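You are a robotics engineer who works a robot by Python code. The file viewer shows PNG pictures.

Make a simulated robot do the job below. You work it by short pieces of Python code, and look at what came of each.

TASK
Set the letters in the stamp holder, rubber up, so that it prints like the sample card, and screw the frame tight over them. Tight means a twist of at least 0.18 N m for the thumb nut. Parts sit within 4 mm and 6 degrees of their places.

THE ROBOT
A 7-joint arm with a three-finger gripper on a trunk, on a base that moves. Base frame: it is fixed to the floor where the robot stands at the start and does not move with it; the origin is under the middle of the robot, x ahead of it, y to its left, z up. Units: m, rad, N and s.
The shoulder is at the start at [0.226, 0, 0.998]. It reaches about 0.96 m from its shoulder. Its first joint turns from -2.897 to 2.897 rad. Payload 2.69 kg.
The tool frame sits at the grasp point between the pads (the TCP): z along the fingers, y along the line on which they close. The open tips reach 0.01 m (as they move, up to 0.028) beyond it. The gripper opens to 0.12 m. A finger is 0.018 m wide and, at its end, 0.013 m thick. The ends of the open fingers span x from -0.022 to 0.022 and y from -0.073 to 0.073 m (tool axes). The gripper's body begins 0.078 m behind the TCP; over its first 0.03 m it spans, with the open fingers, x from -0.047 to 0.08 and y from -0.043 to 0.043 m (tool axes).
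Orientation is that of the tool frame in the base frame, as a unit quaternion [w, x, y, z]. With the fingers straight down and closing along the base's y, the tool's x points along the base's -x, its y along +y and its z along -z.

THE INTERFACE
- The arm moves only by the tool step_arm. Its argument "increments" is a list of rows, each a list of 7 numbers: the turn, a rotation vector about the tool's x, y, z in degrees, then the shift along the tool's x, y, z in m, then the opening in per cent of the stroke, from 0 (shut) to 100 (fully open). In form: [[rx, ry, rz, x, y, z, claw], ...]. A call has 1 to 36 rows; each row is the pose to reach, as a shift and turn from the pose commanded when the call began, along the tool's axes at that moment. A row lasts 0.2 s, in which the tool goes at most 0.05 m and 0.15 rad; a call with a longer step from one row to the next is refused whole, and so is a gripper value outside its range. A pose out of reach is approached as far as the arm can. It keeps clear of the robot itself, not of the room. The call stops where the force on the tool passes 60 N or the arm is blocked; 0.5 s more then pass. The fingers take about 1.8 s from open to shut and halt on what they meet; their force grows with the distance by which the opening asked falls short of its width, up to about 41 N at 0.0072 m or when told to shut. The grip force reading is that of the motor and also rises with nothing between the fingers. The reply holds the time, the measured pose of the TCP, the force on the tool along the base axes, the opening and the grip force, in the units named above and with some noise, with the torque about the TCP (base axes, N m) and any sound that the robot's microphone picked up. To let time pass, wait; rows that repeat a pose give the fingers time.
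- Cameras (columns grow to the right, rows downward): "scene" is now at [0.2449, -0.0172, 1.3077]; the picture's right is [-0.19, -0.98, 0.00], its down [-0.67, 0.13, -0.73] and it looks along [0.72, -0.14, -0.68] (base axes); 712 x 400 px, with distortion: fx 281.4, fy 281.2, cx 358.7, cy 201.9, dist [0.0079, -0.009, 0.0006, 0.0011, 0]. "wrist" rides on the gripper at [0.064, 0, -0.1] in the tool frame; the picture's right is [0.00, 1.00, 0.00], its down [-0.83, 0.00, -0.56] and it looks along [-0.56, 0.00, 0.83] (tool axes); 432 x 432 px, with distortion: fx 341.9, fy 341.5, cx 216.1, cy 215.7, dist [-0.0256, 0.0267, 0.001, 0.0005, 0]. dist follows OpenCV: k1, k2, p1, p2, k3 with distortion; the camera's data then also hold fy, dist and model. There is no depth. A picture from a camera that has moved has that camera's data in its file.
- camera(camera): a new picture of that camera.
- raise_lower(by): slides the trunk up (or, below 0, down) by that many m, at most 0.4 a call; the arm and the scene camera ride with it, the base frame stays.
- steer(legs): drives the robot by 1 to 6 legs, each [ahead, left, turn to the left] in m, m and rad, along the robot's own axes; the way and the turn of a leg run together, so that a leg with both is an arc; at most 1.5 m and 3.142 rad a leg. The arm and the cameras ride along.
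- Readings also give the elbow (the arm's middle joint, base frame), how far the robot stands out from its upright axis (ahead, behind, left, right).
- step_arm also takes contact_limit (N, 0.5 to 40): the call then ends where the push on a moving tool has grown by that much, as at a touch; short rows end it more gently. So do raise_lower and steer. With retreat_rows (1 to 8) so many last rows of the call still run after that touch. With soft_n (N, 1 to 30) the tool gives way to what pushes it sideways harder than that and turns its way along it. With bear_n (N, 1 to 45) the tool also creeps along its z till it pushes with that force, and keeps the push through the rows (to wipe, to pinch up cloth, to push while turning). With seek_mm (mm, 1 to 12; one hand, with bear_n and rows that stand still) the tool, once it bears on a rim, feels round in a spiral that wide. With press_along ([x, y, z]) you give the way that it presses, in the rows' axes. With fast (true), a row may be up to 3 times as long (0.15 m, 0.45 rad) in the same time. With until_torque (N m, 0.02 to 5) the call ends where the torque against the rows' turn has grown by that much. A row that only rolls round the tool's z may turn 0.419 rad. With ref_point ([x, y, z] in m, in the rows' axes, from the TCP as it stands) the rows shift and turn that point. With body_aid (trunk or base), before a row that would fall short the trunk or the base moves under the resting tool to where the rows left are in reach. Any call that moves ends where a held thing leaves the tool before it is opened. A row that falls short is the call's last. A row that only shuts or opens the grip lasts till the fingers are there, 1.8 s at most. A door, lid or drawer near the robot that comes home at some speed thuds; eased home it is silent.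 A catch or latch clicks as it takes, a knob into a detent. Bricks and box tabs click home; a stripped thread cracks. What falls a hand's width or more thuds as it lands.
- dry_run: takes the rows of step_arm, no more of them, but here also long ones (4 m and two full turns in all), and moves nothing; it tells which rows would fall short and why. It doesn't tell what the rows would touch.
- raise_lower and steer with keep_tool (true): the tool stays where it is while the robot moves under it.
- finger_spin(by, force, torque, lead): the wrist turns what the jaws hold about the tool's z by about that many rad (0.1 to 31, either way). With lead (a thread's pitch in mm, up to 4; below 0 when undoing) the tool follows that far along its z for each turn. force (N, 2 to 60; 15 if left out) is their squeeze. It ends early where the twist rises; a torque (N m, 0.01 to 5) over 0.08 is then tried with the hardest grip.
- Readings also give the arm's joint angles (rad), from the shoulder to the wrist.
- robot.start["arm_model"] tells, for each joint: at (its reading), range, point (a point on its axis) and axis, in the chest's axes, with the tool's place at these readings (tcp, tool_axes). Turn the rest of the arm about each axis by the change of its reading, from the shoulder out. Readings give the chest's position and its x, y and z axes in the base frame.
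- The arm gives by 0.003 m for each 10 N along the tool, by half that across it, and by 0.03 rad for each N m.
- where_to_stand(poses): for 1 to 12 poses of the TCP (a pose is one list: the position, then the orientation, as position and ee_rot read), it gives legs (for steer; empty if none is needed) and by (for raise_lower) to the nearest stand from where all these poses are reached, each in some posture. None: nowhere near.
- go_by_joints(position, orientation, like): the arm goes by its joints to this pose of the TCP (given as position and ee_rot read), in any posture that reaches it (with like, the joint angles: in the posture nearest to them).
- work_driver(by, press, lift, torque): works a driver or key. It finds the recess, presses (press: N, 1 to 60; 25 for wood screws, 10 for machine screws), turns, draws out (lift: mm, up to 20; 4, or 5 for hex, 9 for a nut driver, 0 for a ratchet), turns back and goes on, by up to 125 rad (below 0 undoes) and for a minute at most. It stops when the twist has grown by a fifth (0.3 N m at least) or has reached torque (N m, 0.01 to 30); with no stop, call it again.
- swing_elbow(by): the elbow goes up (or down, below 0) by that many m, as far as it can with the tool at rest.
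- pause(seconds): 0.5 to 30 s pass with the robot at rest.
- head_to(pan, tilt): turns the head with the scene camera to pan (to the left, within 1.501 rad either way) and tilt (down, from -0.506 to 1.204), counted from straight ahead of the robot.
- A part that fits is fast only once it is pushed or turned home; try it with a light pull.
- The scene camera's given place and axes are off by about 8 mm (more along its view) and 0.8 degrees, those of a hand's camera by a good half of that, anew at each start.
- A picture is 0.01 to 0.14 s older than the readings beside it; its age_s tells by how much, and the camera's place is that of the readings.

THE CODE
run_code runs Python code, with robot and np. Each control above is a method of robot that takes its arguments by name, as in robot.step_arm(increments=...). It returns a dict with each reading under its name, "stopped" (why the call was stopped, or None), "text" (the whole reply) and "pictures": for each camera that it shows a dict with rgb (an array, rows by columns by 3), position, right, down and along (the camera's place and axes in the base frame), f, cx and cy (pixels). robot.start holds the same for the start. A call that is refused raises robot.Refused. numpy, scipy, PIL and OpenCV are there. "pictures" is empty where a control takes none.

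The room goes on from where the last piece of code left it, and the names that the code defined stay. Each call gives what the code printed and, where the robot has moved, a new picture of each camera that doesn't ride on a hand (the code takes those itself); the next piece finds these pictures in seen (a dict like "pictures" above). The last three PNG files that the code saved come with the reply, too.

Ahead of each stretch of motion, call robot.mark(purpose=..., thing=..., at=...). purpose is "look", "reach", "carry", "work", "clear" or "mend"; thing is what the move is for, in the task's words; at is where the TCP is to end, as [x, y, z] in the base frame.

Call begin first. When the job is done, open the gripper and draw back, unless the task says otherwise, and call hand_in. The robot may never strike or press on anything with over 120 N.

Request:
begin()

```text
The code runs in /workdir/runs/start0.
t: 0.0
position: [0.56, 0.0115, 1.1084]
ee_rot: [0.0, 0.0, 1.0, 0.0]
force: [-0.7, 0.9, -0.9]
wrist_torque: [-0.01, 0.02, -0.01]
gripper_width: 0.1199
gripper_force: 0.1
joint angles: [1.065, 2.002, -0.873, 1.887, -0.878, 2.011, -2.0]
elbow: [0.4047, -0.263, 1.1705]
trunk travel left (down, up): [-0.575, 0.038]
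robot x, y, heading: [0.0013, 0.0007, -0.0]
stands out: [0.608, 0.306, 0.306, 0.332]
chest position: [0.1252, -0.0002, 0.9984]
chest axes: [[1.0, 0.0, 0.0], [0.0, 1.0, 0.0], [0.0, 0.0, 1.0]]
head pan, tilt: [-0.192, 0.75]
at 0 s; pictures: scene
```

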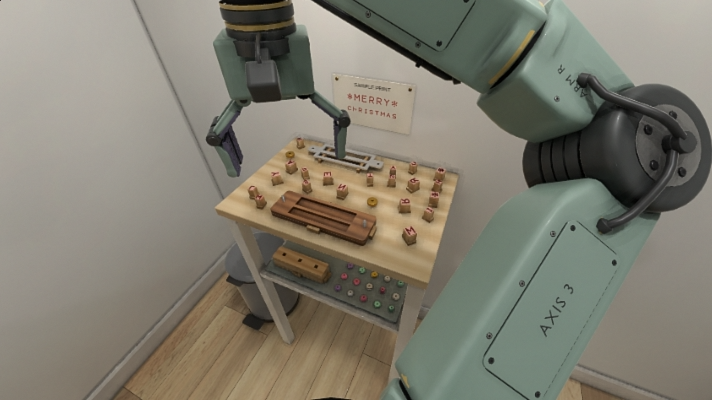

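```python
import cv2, numpy as np
from PIL import Image
print(robot.start.keys())
print({k:v for k,v in robot.start.items() if k not in('pictures','text')})
r=robot.camera(camera='scene')
p=r['pictures']['scene']
print({k:v for k,v in p.items() if k!='rgb'})
im=Image.fromarray(p['rgb']).crop((200,60,480,300)).resize((1400,1200),Image.LANCZOS); im.save('a.png')
r=robot.camera(camera='wrist')
w=r['pictures']['wrist']
print({k:v for k,v in w.items() if k!='rgb'})
Image.fromarray(w['rgb']).resize((1296,1296),Image.LANCZOS).save('b.png')
```

```text
dict_keys(['stopped', 'text', 't', 'position', 'ee_rot', 'force', 'wrist_torque', 'gripper_width', 'gripper_force', 'joint angles', 'elbow', 'trunk travel left (down, up)', 'robot x, y, heading', 'stands out', 'chest position', 'chest axes', 'head pan, tilt', 'pictures', 'arm_model'])
{'stopped': None, 't': 0.0, 'position': [0.56, 0.0115, 1.1084], 'ee_rot': [0.0, 0.0, 1.0, 0.0], 'force': [-0.7, 0.9, -0.9], 'wrist_torque': [-0.01, 0.02, -0.01], 'gripper_width': 0.1199, 'gripper_force': 0.1, 'joint angles': [1.065, 2.002, -0.873, 1.887, -0.878, 2.011, -2.0], 'elbow': [0.4047, -0.263, 1.1705], 'trunk travel left (down, up)': [-0.575, 0.038], 'robot x, y, heading': [0.0013, 0.0007, -0.0], 'stands out': [0.608, 0.306, 0.306, 0.332], 'chest position': [0.1252, -0.0002, 0.9984], 'chest axes': [[1.0, 0.0, 0.0], [0.0, 1.0, 0.0], [0.0, 0.0, 1.0]], 'head pan, tilt': [-0.192, 0.75], 'arm_model': {'at': [1.06448, 2.00137, -0.87319, 1.886, -0.8786, 2.00992, -2.00085], 'range': [[-2.86234, 2.86234], [-1.15192, 2.16421], [-2.56563, 2.56563], [0.03491, 2.56563], [-2.86234, 2.86234], [-2.00713, 2.00713], [-3.00197, 3.00197]], 'point': [[0.1, 0.0, 0.1], [0.1, 0.0, 0.0], [0.1476, -0.0858, 0.0451], [0.2777, -0.2647, 0.1709], [0.3418, -0.19, 0.2403],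 [0.4341, 0.0114, 0.3444], [0.4342, 0.0114, 0.2744]], 'axis': [[0.0, 0.0, -1.0], [-0.8745, -0.4849, 0.0], [0.4407, -0.7947, 0.4174], [-0.7169, -0.0317, 0.6965], [0.3771, 0.8226, 0.4256], [-0.909, 0.4168, -0.0004], [0.0005, 0.0002, -1.0]], 'slides': [False, False, False, False, False, False, False], 'tcp': [0.4343, 0.0115, 0.109], 'tool_axes': [[-1.0, -0.0002, -0.0005], [-0.0002, 1.0, 0.0002], [0.0005, 0.0002, -1.0]]}}
{'position': array([ 0.2449, -0.0172,  1.3077]), 'right': array([-0.1907, -0.9817,  0.    ]), 'down': array([-0.6701,  0.1301, -0.7308]), 'along': array([ 0.7174, -0.1393, -0.6826]), 'f': 281.4, 'cx': 358.7, 'cy': 201.9, 'fy': 281.2, 'dist': array([ 0.0079, -0.009 ,  0.0006,  0.0011,  0.    ]), 'model': 'radial', 'age_s': 0.027}
{'position': array([0.4954, 0.0098, 1.2073]), 'right': array([-4.2e-03,  1.0e+00,  9.0e-04]), 'down': array([0.8306, 0.003 , 0.5569]), 'along': array([ 0.5569,  0.0031, -0.8306]), 'f': 341.9, 'cx': 216.1, 'cy': 215.7, 'fy': 341.5, 'dist': array([-0.0256,  0.0267,  0.001 ,  0.0005,  0.    ]), 'model': 'radial', 'age_s': 0.041}
at 0 s; pictures: a.png, b.png
```

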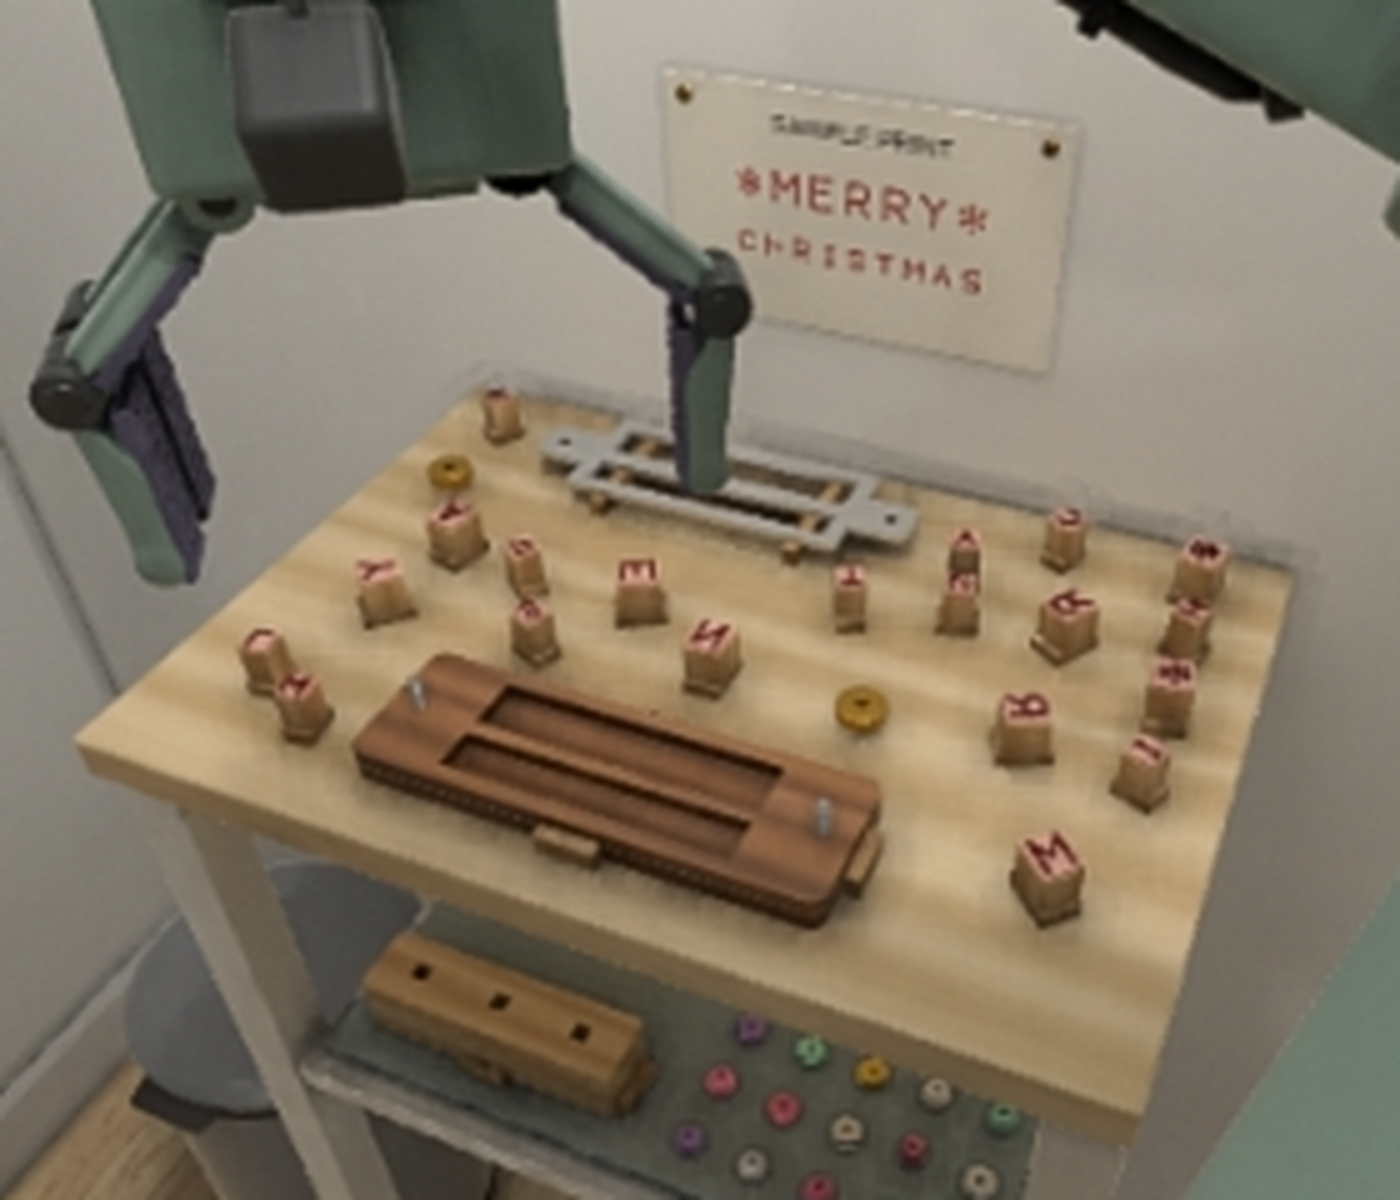

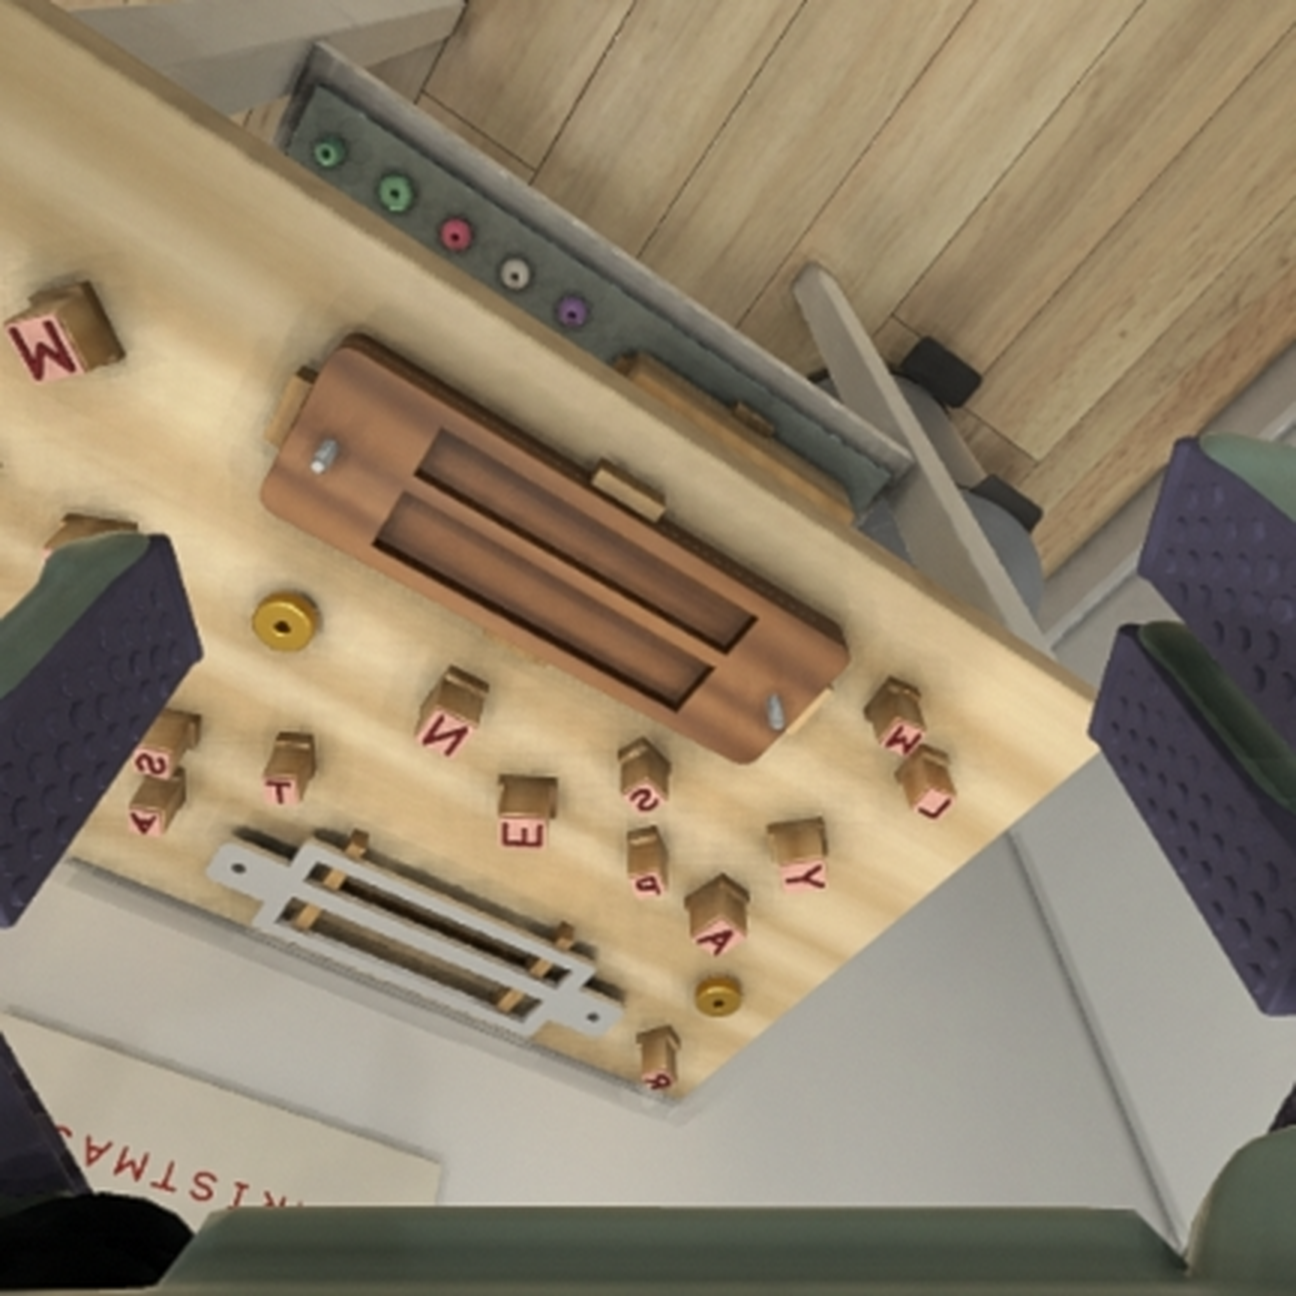

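```python
from scipy.spatial.transform import Rotation as Rot
from scipy.optimize import least_squares
import pickle
np.set_printoptions(precision=4,suppress=True,linewidth=160)
def K(c): return np.array([[c['f'],0,c['cx']],[0,c['fy'],c['cy']],[0,0,1.]])
def CR(c): return np.array([c['right'],c['down'],c['along']],float).T
def ray(c,uv):
    uv=np.array(uv,float).reshape(-1,1,2)
    n=cv2.undistortPoints(uv,K(c),np.array(c['dist'],float)).reshape(-1,2)
    d=np.c_[n,np.ones(len(n))]@CR(c).T
    return d/np.linalg.norm(d,axis=1)[:,None]
def onz(c,uv,z):
    d=ray(c,uv); t=(z-c['position'][2])/d[:,2]
    return (c['position']+d*t[:,None]).squeeze()
def proj(c,P):
    P=np.array(P,float).reshape(-1,3)
    Q=(P-c['position'])@CR(c)
    x=Q[:,0]/Q[:,2]; y=Q[:,1]/Q[:,2]
    k1,k2,p1,p2,k3=c['dist']; r2=x*x+y*y; g=1+k1*r2+k2*r2*r2+k3*r2**3
    xd=x*g+2*p1*x*y+p2*(r2+2*x*x); yd=y*g+p1*(r2+2*y*y)+2*p2*x*y
    return np.c_[c['f']*xd+c['cx'],c['fy']*yd+c['cy']].squeeze()
def tri(obs):
    A=np.zeros((3,3));b=np.zeros(3)
    for c,uv in obs:
        d=ray(c,uv)[0];M=np.eye(3)-np.outer(d,d);A+=M;b+=M@c['position']
    X=np.linalg.solve(A,b)
    return X,[np.round(proj(c,X)-np.array(uv),1) for c,uv in obs]
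def snap(cam,n=6):
    rs=[robot.camera(camera=cam) for i in range(n)]
    ps=[r['pictures'][cam] for r in rs]
    c=dict(ps[-1]); c['rgb']=np.mean([p['rgb'].astype(np.float32) for p in ps],0)
    for k in('position','right','down','along'): c[k]=np.mean([p[k] for p in ps],0)
    U,S,Vt=np.linalg.svd(CR(c)); R=U@Vt
    c['right'],c['down'],c['along']=R[:,0],R[:,1],R[:,2]
    c['r']={k:v for k,v in rs[-1].items() if k not in('pictures',)}
    return c
def crop(c,box,s,name):
    im=np.clip(c['rgb'],0,255).astype(np.uint8)
    x0,y0,x1,y1=box
    o=cv2.resize(im[y0:y1,x0:x1],None,fx=s,fy=s,interpolation=cv2.INTER_CUBIC)
    Image.fromarray(o).save(name)
S0=snap('scene',10); W0=snap('wrist',10)
print(W0['r']['text'])
crop(S0,(210,120,470,290),6,'a.png')
crop(S0,(325,65,425,140),12,'b.png')
def f5(u,v): return ((u+.5)/5-.5+200,(v+.5)/5-.5+60)
def f3(u,v): return ((u+.5)/3-.5,(v+.5)/3-.5)
for n,a,b in [('nut1',(862,704),(283,626)),('nut2',(449,467),(718,1001)),('hole1',(890,519),(238,868)),('hole2',(565,441),(593,1016)),('stud1',(824,803),(318,467)),('stud2',(415,683),(778,724)),('M',(1048,853),(44,348)),('E',(638,571),(523,834)),('tcorner',(76,738),(1100,745)),('slot',(507,685),(678,711)),('slot',(783,769),(374,544)),('slot',(441,763),(757,615)),('slot',(731,853),(445,428))]:
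    print(n,*tri([(S0,f5(*a)),(W0,f3(*b))]))
```

```text
taken
nut1 [ 0.7262 -0.1425  0.8482] [array([-0.3,  0.3]), array([-0.7,  0.4])]
nut2 [0.9515 0.0476 0.8621] [array([-0.2,  0.1]), array([-0.4,  0.1])]
hole1 [ 0.8627 -0.1895  0.8545] [array([-0.3,  0.4]), array([-0.7,  0.7])]
hole2 [ 0.9636 -0.019   0.8632] [array([-0.3,  0.2]), array([-0.6,  0.4])]
stud1 [ 0.6433 -0.1064  0.8731] [array([-0.2,  0.2]), array([-0.5,  0.2])]
stud2 [0.7626 0.065  0.866 ] [array([-0.2,  0. ]), array([-0.4, -0. ])]
M [ 0.6025 -0.1924  0.8683] [array([-0.2,  0.1]), array([-0.4,  0.2])]
E [ 0.8255 -0.0468  0.8679] [array([-0.3,  0.2]), array([-0.7,  0.3])]
tcorner [0.8319 0.2478 0.7965] [array([1.1, 0.4]), array([1.8, 0.8])]
slot [0.7621 0.0232 0.8579] [array([-0.1,  0. ]), array([-0.3,  0. ])]
slot [ 0.6829 -0.0961  0.8562] [array([-0.2,  0.1]), array([-0.4,  0.2])]
slot [0.7116 0.0539 0.8609] [array([-0.,  0.]), array([-0.,  0.])]
slot [ 0.6342 -0.0638  0.86  ] [array([-0.7,  0.3]), array([-1.4,  0.4])]
at 0 s; pictures: a.png, b.png
```

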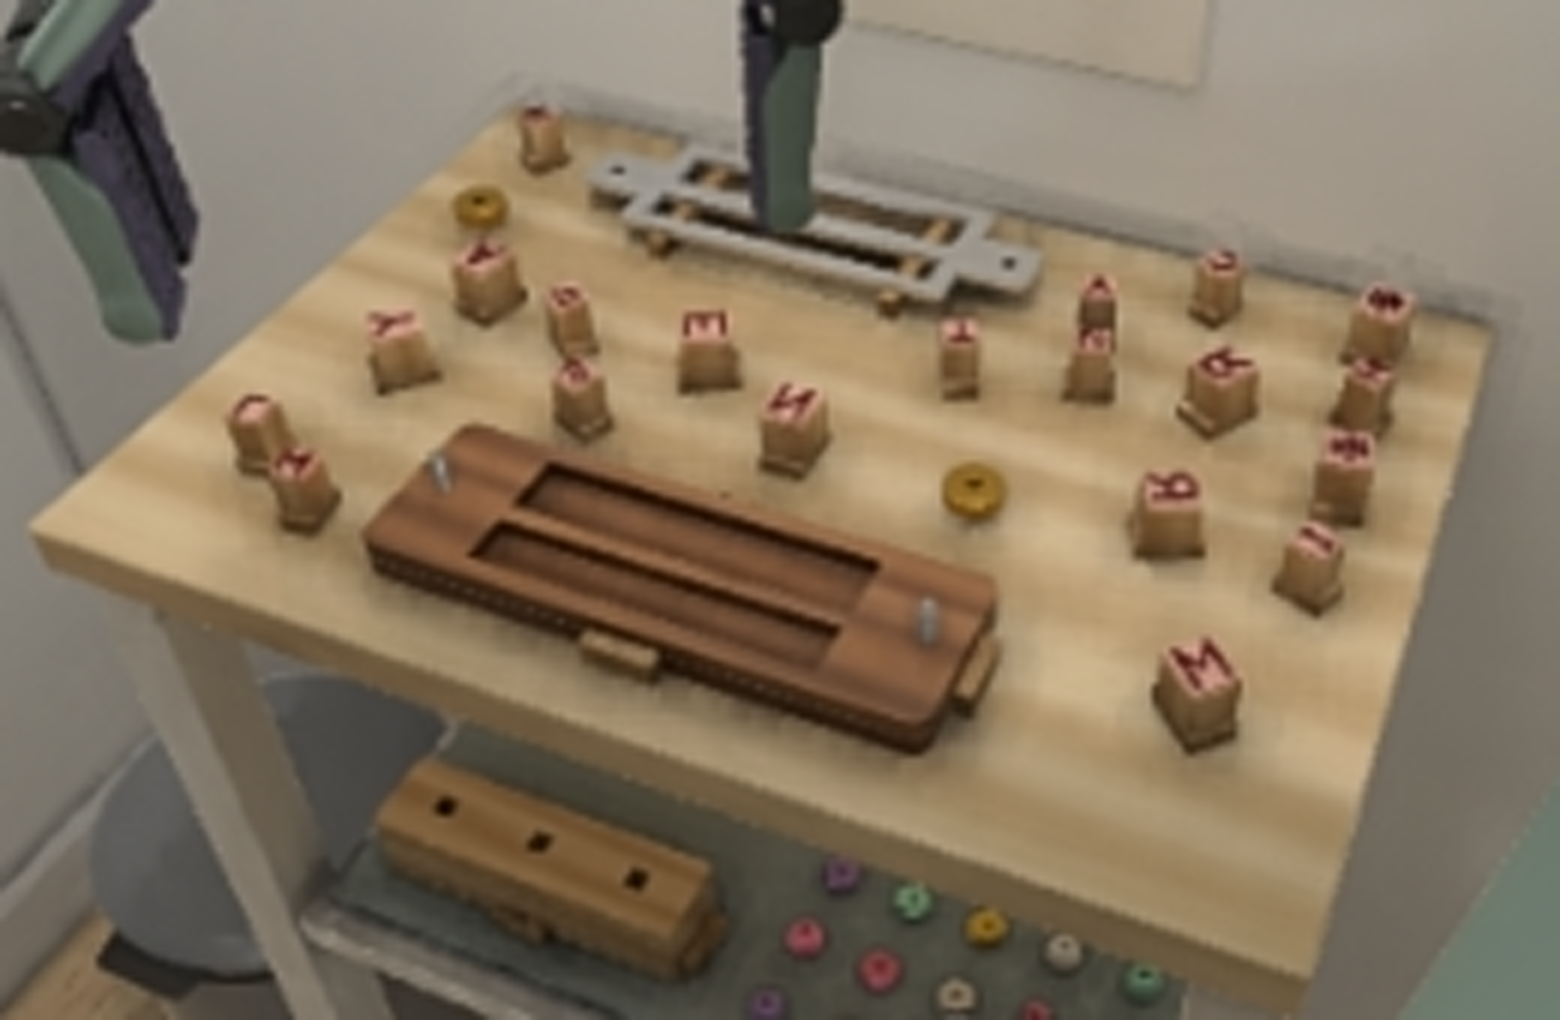

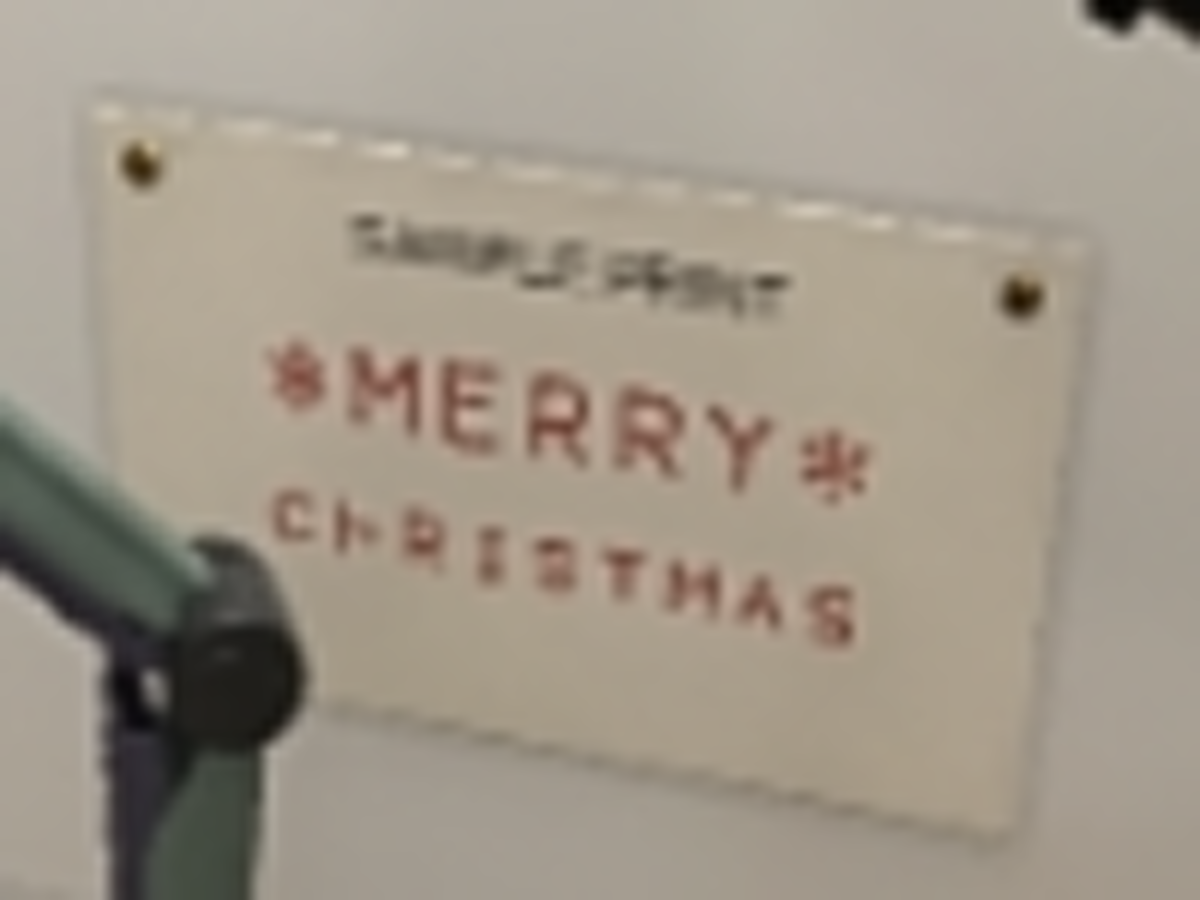

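```python
def ortho(c,z,ctr,ang,size,res,name=None,grid=0):
    # picture up = direction ang (rad, base frame); picture right = ang-90deg
    up=np.array([np.cos(ang),np.sin(ang)]); rt=np.array([np.sin(ang),-np.cos(ang)])
    W=int(size[0]/res);H=int(size[1]/res)
    u,v=np.meshgrid((np.arange(W)-W/2)*res,(H/2-np.arange(H))*res)
    P=np.array(ctr)[None,None,:2]+u[...,None]*rt+v[...,None]*up
    P=np.concatenate([P,np.full((H,W,1),z)],2)
    q=proj(c,P.reshape(-1,3)).reshape(H,W,2).astype(np.float32)
    o=cv2.remap(np.array(c['rgb'],np.float32),q[...,0],q[...,1],cv2.INTER_CUBIC)
    o=np.clip(o,0,255).astype(np.uint8)
    if grid:
        n=int(max(size)/grid/2)+1
        for i in range(-n,n+1):
            x=int(round(W/2+i*grid/res)); y=int(round(H/2-i*grid/res))
            cv2.line(o,(x,0),(x,12),(0,0,255),1); cv2.putText(o,'%g'%round(i*grid*1000),(x+2,24),0,0.4,(0,0,255),1)
            cv2.line(o,(0,y),(12,y),(0,0,255),1); cv2.putText(o,'%g'%round(i*grid*1000),(14,y+4),0,0.4,(0,0,255),1)
    if name: Image.fromarray(o).save(name)
    return o
def f6(u,v): return ((u+.5)/6-.5+210,(v+.5)/6-.5+120)
for q in [(30,525),(1312,978),(1492,325),(520,100)]:
    print(onz(S0,f6(*q),0.84))
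a0=np.radians(-33)
ortho(S0,0.868,(0.77,-0.1),a0,(0.6,0.45),0.0004,'a.png',0.05)
ortho(W0,0.868,(0.77,-0.1),a0,(0.6,0.45),0.0004,'b.png',0.05)
ortho(S0,0.0,(0.6,0),0,(2.4,2.4),0.002,'c.png',0.2);
```

```text
[0.7844 0.2287 0.84  ]
[ 0.4959 -0.1977  0.84  ]
[ 0.7952 -0.4001  0.84  ]
[1.0819 0.0269 0.84  ]
at 0 s; pictures: a.png, b.png, c.png
```

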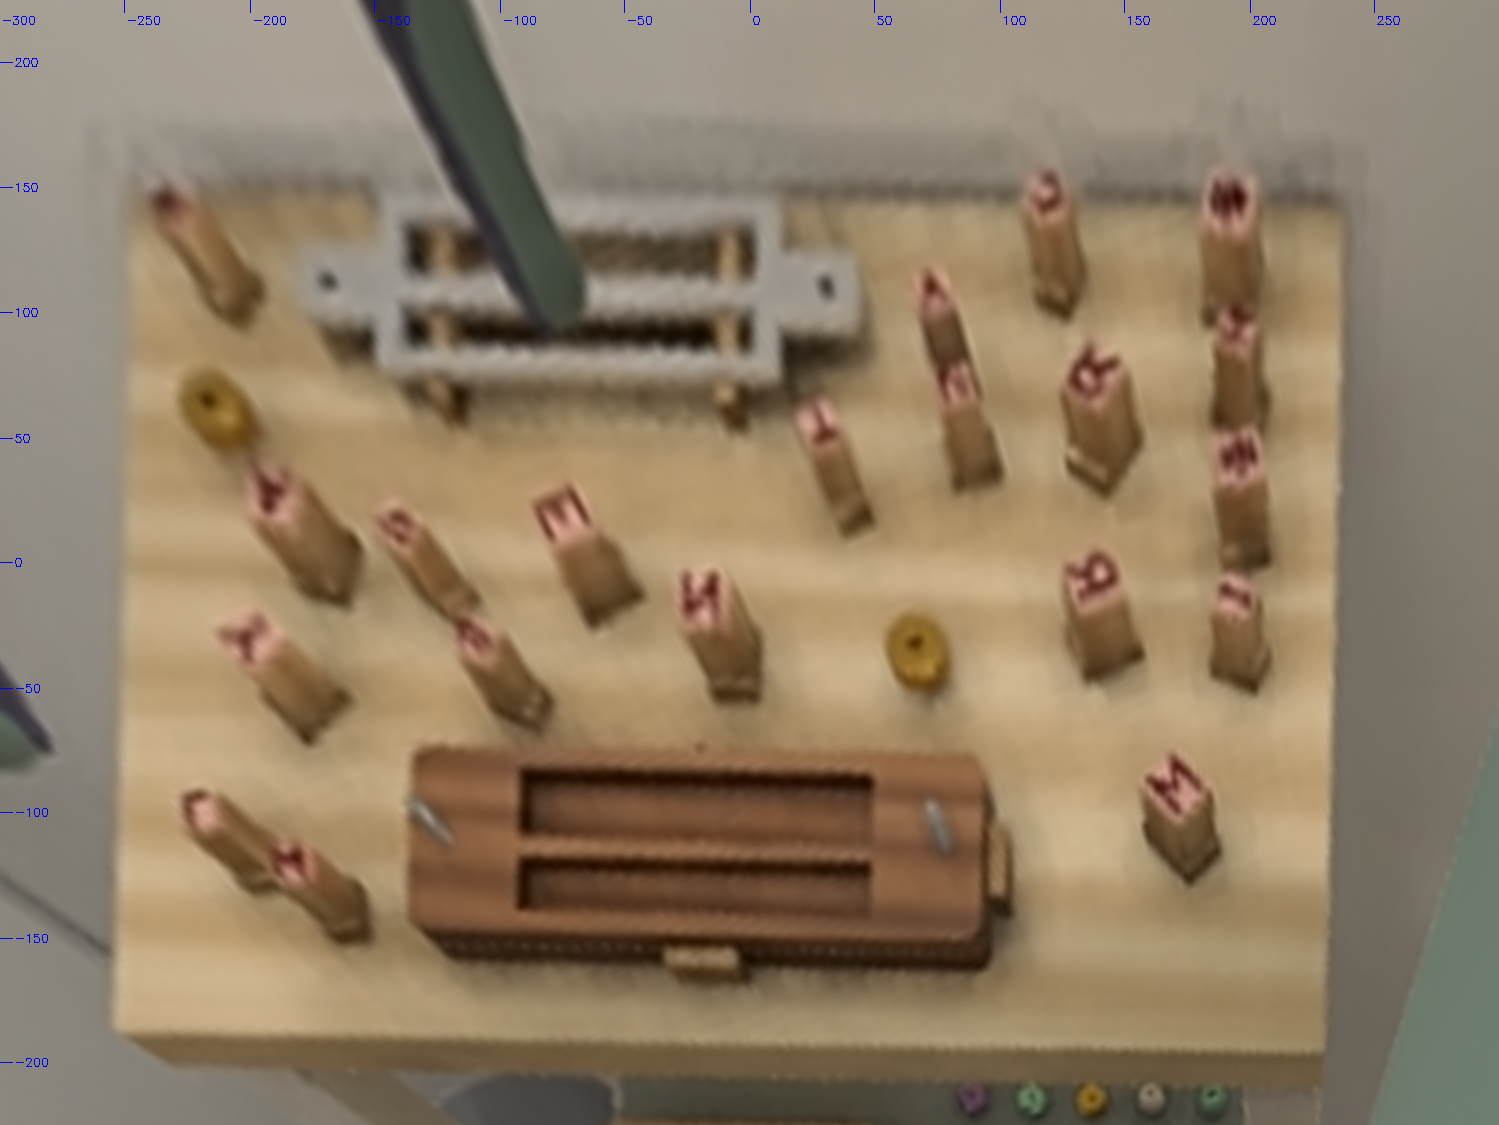

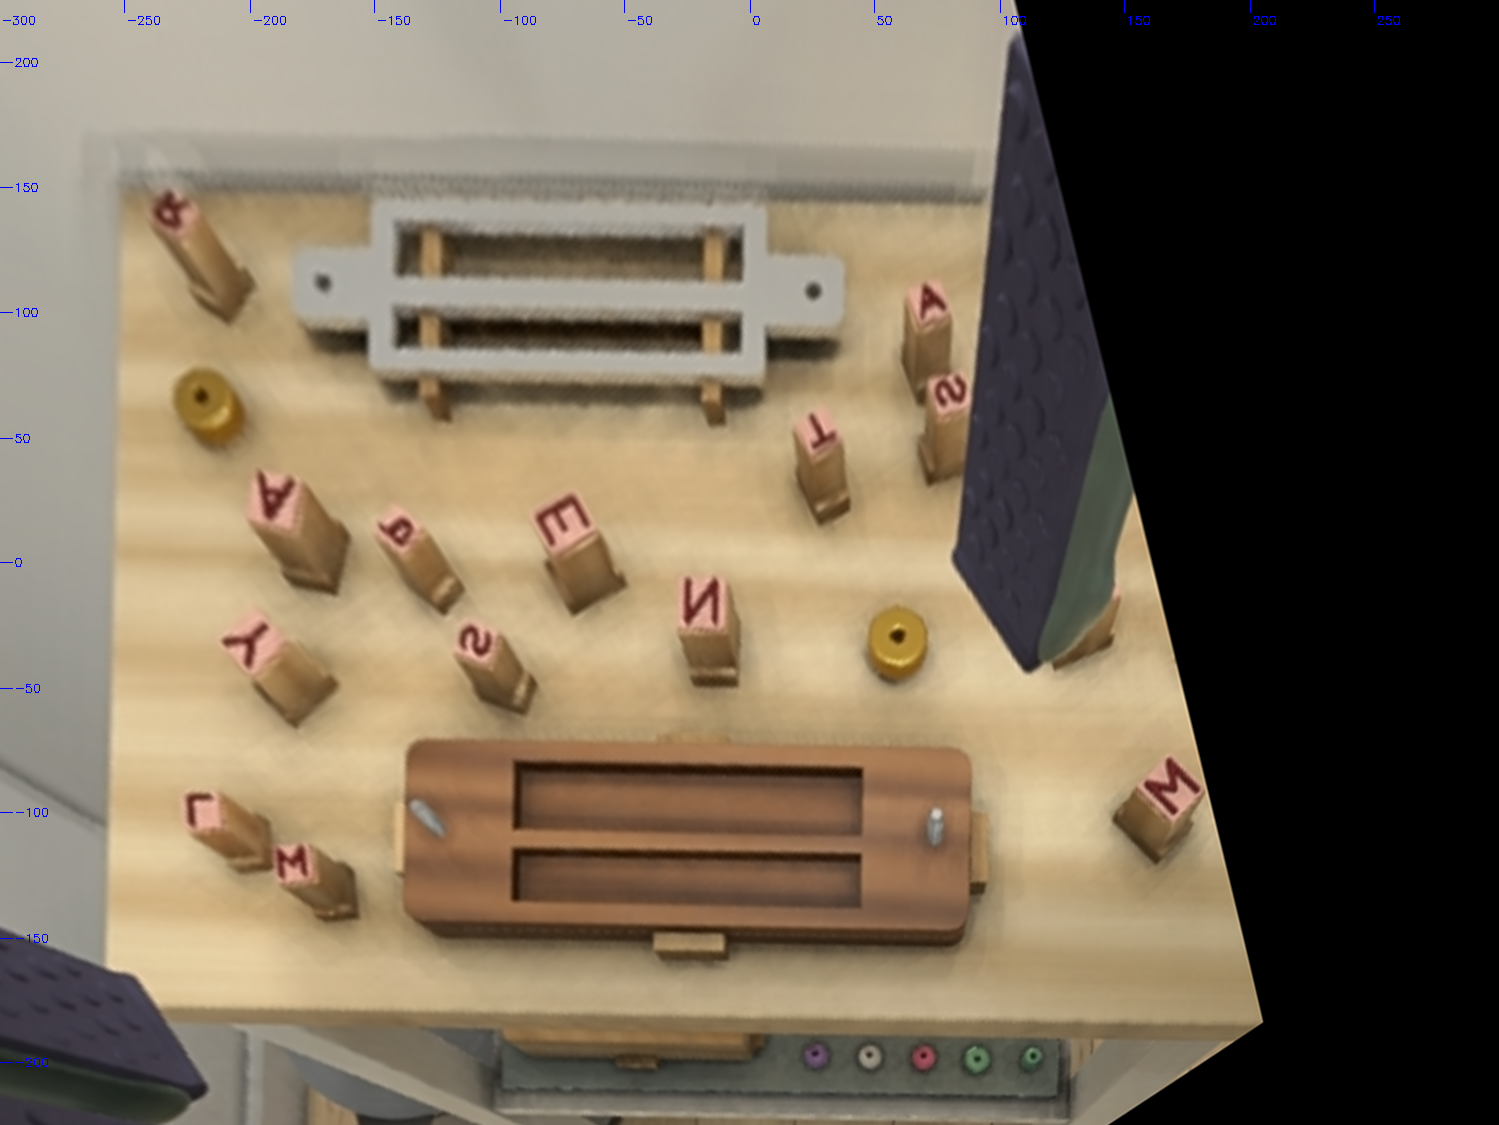

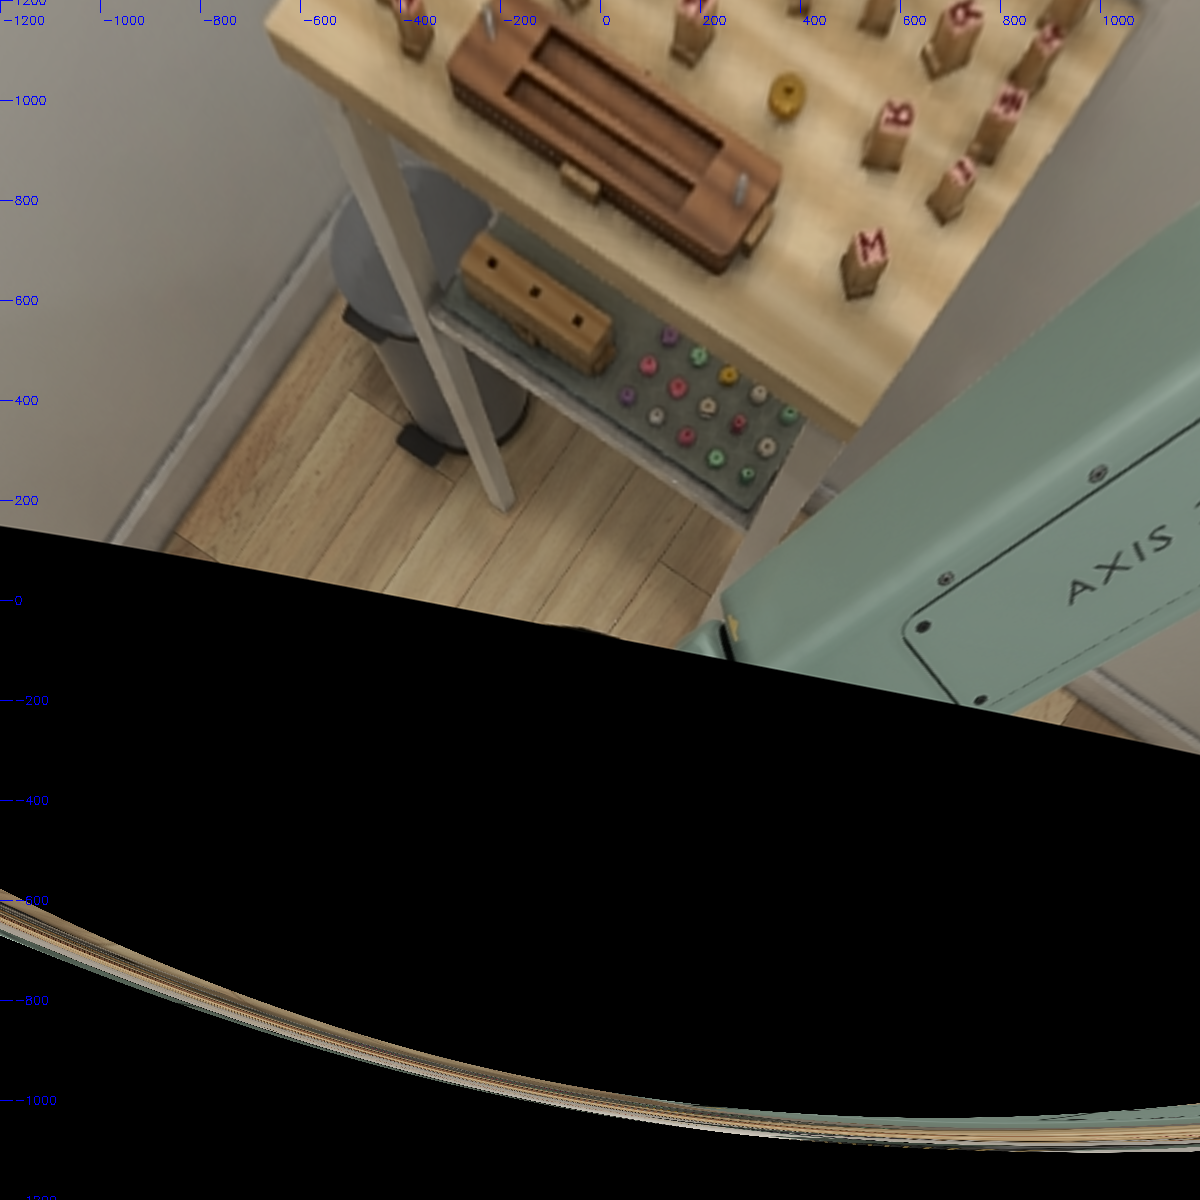

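```python
def f12(u,v): return ((u+.5)/12-.5+325,(v+.5)/12-.5+65)
aT=np.radians(-33.8); UP=np.array([np.cos(aT),np.sin(aT),0]); RT=np.array([np.sin(aT),-np.cos(aT),0]); O=np.array([0.77,-0.1,0])
def toT(P): P=np.array(P)-O; return np.stack([P@RT,P@UP,P[...,2]],-1)
def frT(u,v,z): return O+u*RT+v*UP+np.array([0,0,z])
for a,b in [((620,570),(165,1175)),((690,585),(130,1165)),((555,560),(203,1188)),((758,600),(92,1152))]:
    X,e=tri([(S0,f12(*a)),(W0,f3(*b))]); print(toT(X),e)
for q in [(30,525),(1312,978),(1492,325),(520,100)]:
    print('corner',toT(onz(S0,f6(*q),0.84)))
print('floor',[toT(onz(S0,q,0)) for q in [(100,398),(225,272),(580,380),(700,398),(291,342)]])
print('robot',toT([0,0,0]))
am=robot.start['arm_model']
AP=np.array(am['point']);AX=np.array(am['axis']);AX/=np.linalg.norm(AX,axis=1)[:,None];Q0=np.array(am['at']);RG=np.array(am['range'])
def fk(q):
    R=np.eye(3);t=np.zeros(3);pts=[];axs=[]
    for i in range(7):
        pts.append(R@AP[i]+t);axs.append(R@AX[i])
        Ri=Rot.from_rotvec(AX[i]*(q[i]-Q0[i])).as_matrix()
        t=R@(AP[i]-Ri@AP[i])+t;R=R@Ri
    return R@np.array(am['tcp'])+t,R@np.array(am['tool_axes']).T,np.array(pts),np.array(axs)
print(fk(np.zeros(7)))
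```

```text
[-0.0079  0.1856  0.9714] [array([-0.2,  0.8]), array([-0.9,  1.8])]
[0.0063 0.1922 0.968 ] [array([-0.1,  0.7]), array([-0.7,  1.5])]
[-0.027   0.1959  0.9663] [array([-0.1,  0.7]), array([-0.6,  1.4])]
[0.0232 0.1889 0.9692] [array([-0.1,  0.7]), array([-0.8,  1.5])]
corner [-0.2812 -0.1709  0.84  ]
corner [ 0.2337 -0.1735  0.84  ]
corner [0.2353 0.1878 0.84  ]
corner [-0.279   0.1886  0.84  ]
floor [array([-0.8188, -0.6216,  0.    ]), array([-0.768 ,  0.0211,  0.    ]), array([0.9168, 0.1804, 0.    ]), array([1.356 , 0.2862, 0.    ]), array([-0.2436, -0.1479,  0.    ])]
robot [ 0.3452 -0.6955  0.    ]
(array([ 0.1001,  0.0001, -0.9553]), array([[-1.    , -0.0002, -0.    ],
       [-0.0002,  1.    , -0.0001],
       [ 0.    , -0.0001, -1.    ]]), array([[ 0.1   ,  0.    ,  0.1   ],
       [ 0.1   ,  0.    ,  0.    ],
       [ 0.1   ,  0.    , -0.108 ],
       [ 0.1353,  0.    , -0.36  ],
       [ 0.1   , -0.    , -0.4752],
       [ 0.1001, -0.    , -0.7199],
       [ 0.1001,  0.    , -0.7899]]), array([[ 0.    ,  0.    , -1.    ],
       [-0.    , -1.    ,  0.    ],
       [ 0.    ,  0.    , -1.    ],
       [ 0.0001, -1.    , -0.    ],
       [-0.0001,  0.    , -1.    ],
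       [ 0.0002, -1.    ,  0.0001],
       [-0.    , -0.0001, -1.    ]]))
at 0 s; pictures: none, as the robot has not moved
```

```python
def Rdown(yaw):
    # tool x points to direction yaw (base), z down
    x=np.array([np.cos(yaw),np.sin(yaw),0]);z=np.array([0,0,-1.]);return np.array([x,np.cross(z,x),z]).T
def ik(p,R,q0,w=0.02):
    mid=RG.mean(1);half=(RG[:,1]-RG[:,0])/2
    def f(q):
        pp,RR,_,_=fk(q)
        return np.r_[(pp-p)*10,Rot.from_matrix(RR@R.T).as_rotvec()*3,w*((q-mid)/half)**5]
    s=least_squares(f,np.clip(q0,RG[:,0]+1e-3,RG[:,1]-1e-3),bounds=(RG[:,0],RG[:,1]),max_nfev=60)
    return s.x,np.linalg.norm(s.fun[:6])
for u0,v0 in [(0,-0.66),(0,-0.70),(0.08,-0.66)]:
    print('stand',u0,v0)
    for (u,v,z) in [(-0.09,-0.127,0.885),(0.04,-0.127,0.885),(-0.025,-0.11,0.97),(-0.232,0.141,0.885),(0.19,0.147,0.885),(-0.18,-0.12,0.885),(0.17,-0.09,0.885)]:
        p=np.array([v-v0-0.1252,-(u-u0),z-0.9984])
        q,e=ik(p,Rdown(np.pi/2),Q0)
        print((u,v,z),np.round(q,2),round(e,4),np.round(fk(q)[2][3],2))
```

```text
stand 0 -0.66
(-0.09, -0.127, 0.885) [ 0.95  1.81 -1.27  2.35 -1.19  1.61 -0.12] 0.0001 [ 0.33 -0.26  0.09]
(0.04, -0.127, 0.885) [ 1.38  1.8  -1.26  2.38 -1.18  1.61 -0.52] 0.0001 [ 0.2  -0.33  0.09]
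(-0.025, -0.11, 0.97) [ 1.14  1.9  -1.09  2.21 -1.02  1.73 -0.37] 0.0001 [ 0.27 -0.29  0.13]
(-0.232, 0.141, 0.885) [ 0.23  1.82 -1.59  1.21 -1.33  1.64 -0.59] 0.0001 [ 0.45 -0.05  0.09]
(0.19, 0.147, 0.885) [ 0.96  1.82 -1.58  1.26 -1.33  1.64 -1.26] 0.0001 [ 0.33 -0.27  0.09]
(-0.18, -0.12, 0.885) [ 0.64  1.81 -1.32  2.22 -1.23  1.62  0.05] 0.0001 [ 0.4  -0.18  0.09]
(0.17, -0.09, 0.885) [ 1.58  1.81 -1.35  2.15 -1.25  1.62 -0.96] 0.0001 [ 0.13 -0.35  0.09]
stand 0 -0.7
(-0.09, -0.127, 0.885) [ 0.91  1.81 -1.32  2.23 -1.23  1.62 -0.21] 0.0001 [ 0.34 -0.25  0.09]
(0.04, -0.127, 0.885) [ 1.3   1.81 -1.31  2.26 -1.22  1.62 -0.57] 0.0001 [ 0.23 -0.33  0.09]
(-0.025, -0.11, 0.97) [ 1.08  1.9  -1.16  2.1  -1.07  1.74 -0.44] 0.0001 [ 0.29 -0.28  0.13]
(-0.232, 0.141, 0.885) [ 0.13  1.81 -1.64  0.97 -1.33  1.65 -0.73] 0.0001 [ 0.45 -0.01  0.08]
(0.19, 0.147, 0.885) [ 0.82  1.82 -1.63  1.03 -1.33  1.65 -1.36] 0.0001 [ 0.36 -0.23  0.09]
(-0.18, -0.12, 0.885) [ 0.63  1.81 -1.36  2.11 -1.26  1.62 -0.05] 0.0001 [ 0.4  -0.18  0.09]
(0.17, -0.09, 0.885) [ 1.47  1.81 -1.38  2.04 -1.27  1.62 -0.98] 0.0001 [ 0.17 -0.34  0.09]
stand 0.08 -0.66
(-0.09, -0.127, 0.885) [ 0.67  1.81 -1.31  2.26 -1.22  1.62  0.05] 0.0001 [ 0.39 -0.19  0.09]
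(0.04, -0.127, 0.885) [ 1.12  1.8  -1.26  2.38 -1.18  1.61 -0.26] 0.0001 [ 0.28 -0.3   0.09]
(-0.025, -0.11, 0.97) [ 0.88  1.9  -1.12  2.17 -1.04  1.73 -0.16] 0.0001 [ 0.34 -0.24  0.13]
(-0.232, 0.141, 0.885) [ 0.01  1.81 -1.63  1.   -1.33  1.65 -0.58] 0.0001 [0.45 0.03 0.08]
(0.19, 0.147, 0.885) [ 0.88  1.82 -1.55  1.36 -1.33  1.64 -1.08] 0.0001 [ 0.35 -0.25  0.09]
(-0.18, -0.12, 0.885) [ 0.39  1.81 -1.37  2.08 -1.26  1.62  0.15] 0.0001 [ 0.43 -0.1   0.09]
(0.17, -0.09, 0.885) [ 1.43  1.81 -1.31  2.24 -1.23  1.62 -0.72] 0.0001 [ 0.18 -0.34  0.09]
at 0 s; pictures: none, as the robot has not moved
```

```python
goal=frT(0,-0.69,0); th=aT
d=goal[:2]-np.array([0.0013,0.0007])
c_,s_=np.cos(-th/2),np.sin(-th/2)
leg=np.array([c_*d[0]-s_*d[1],s_*d[0]+c_*d[1]])/(np.sin(th/2)/(th/2))
print(goal,leg)
robot.mark(purpose='reach',thing='letters and stamp holder',at=list(frT(-0.011,-0.13,1.108)))
r=robot.steer(legs=[[float(leg[0]),float(leg[1]),float(th)]])
print(r['text'])
print(toT(np.r_[r['robot x, y, heading'][:2],0]),toT(r['position']))
S1=snap('scene',8);W1=snap('wrist',8)
crop(W1,(0,0,432,432),3,'a.png')
```

```text
[0.1966 0.2838 0.    ] [0.1061 0.3325]
t: 3.1
position: [0.666, -0.0337, 1.107]
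ee_rot: [0.0, 0.297, 0.955, 0.0]
force: [-0.2, 0.9, -0.6]
wrist_torque: [0.0, 0.0, 0.01]
gripper_width: 0.1199
gripper_force: 0.1
joint angles: [1.065, 2.002, -0.873, 1.885, -0.878, 2.011, -2.0]
elbow: [0.3794, -0.172, 1.1707]
trunk travel left (down, up): [-0.575, 0.038]
robot x, y, heading: [0.1959, 0.2779, -0.602]
stands out: [0.608, 0.306, 0.306, 0.332]
chest position: [0.3017, 0.2056, 0.998]
chest axes: [[0.8224, -0.569, -0.0001], [0.569, 0.8224, 0.0001], [0.0, -0.0001, 1.0]]
head pan, tilt: [-0.192, 0.75]
[ 0.0053 -0.6873  0.    ] [ 0.0028 -0.1233  1.107 ]
at 3 s; pictures: scene, a.png
```

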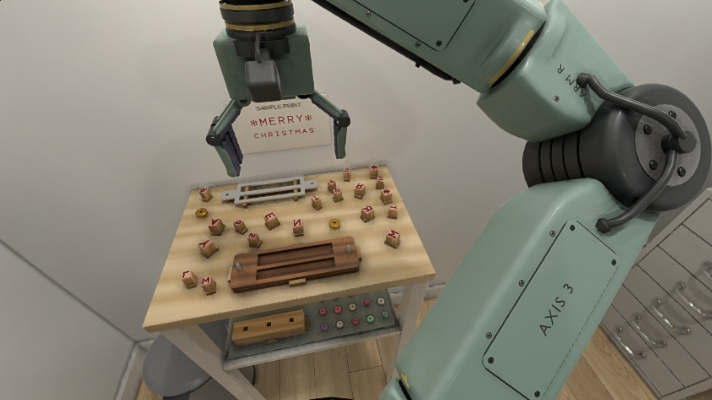

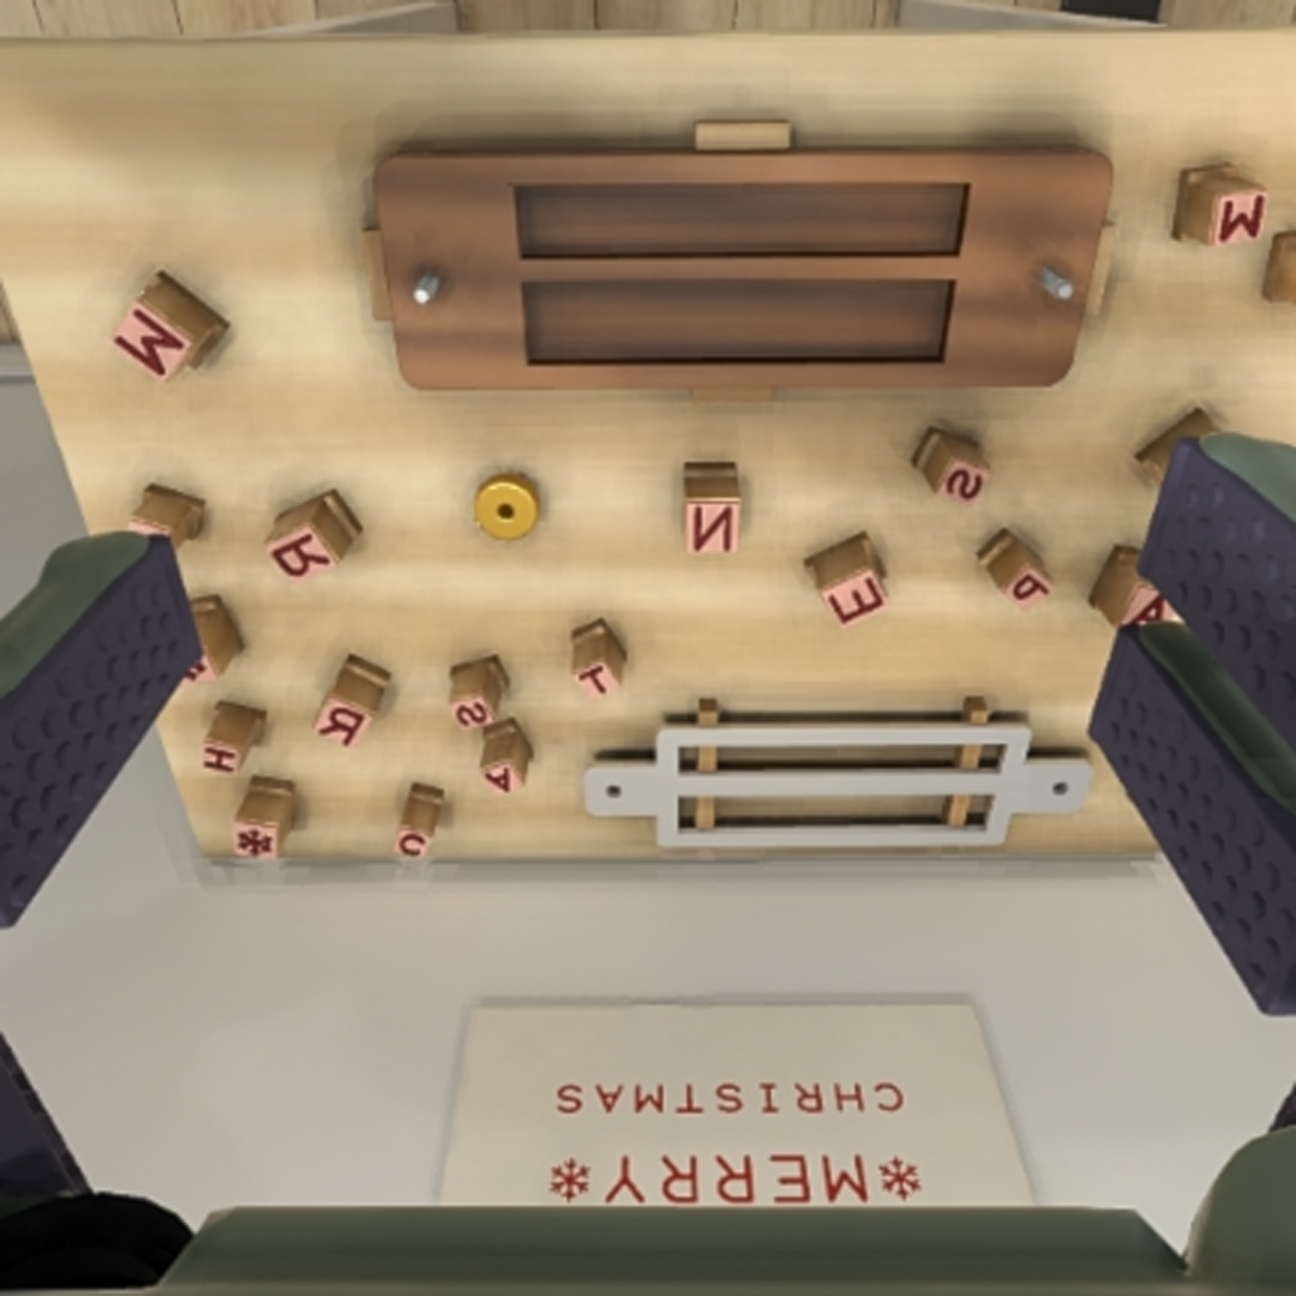

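```python
ortho(W1,0.868,frT(-0.02,0,0),aT,(0.52,0.38),0.00033,'a.png',0.05)
ortho(S1,0.868,frT(-0.02,0,0),aT,(0.52,0.38),0.00033,'b.png',0.05)
crop(W1,(20,70,230,300),7,'c.png')
```

```text
at 3 s; pictures: a.png, b.png, c.png
```

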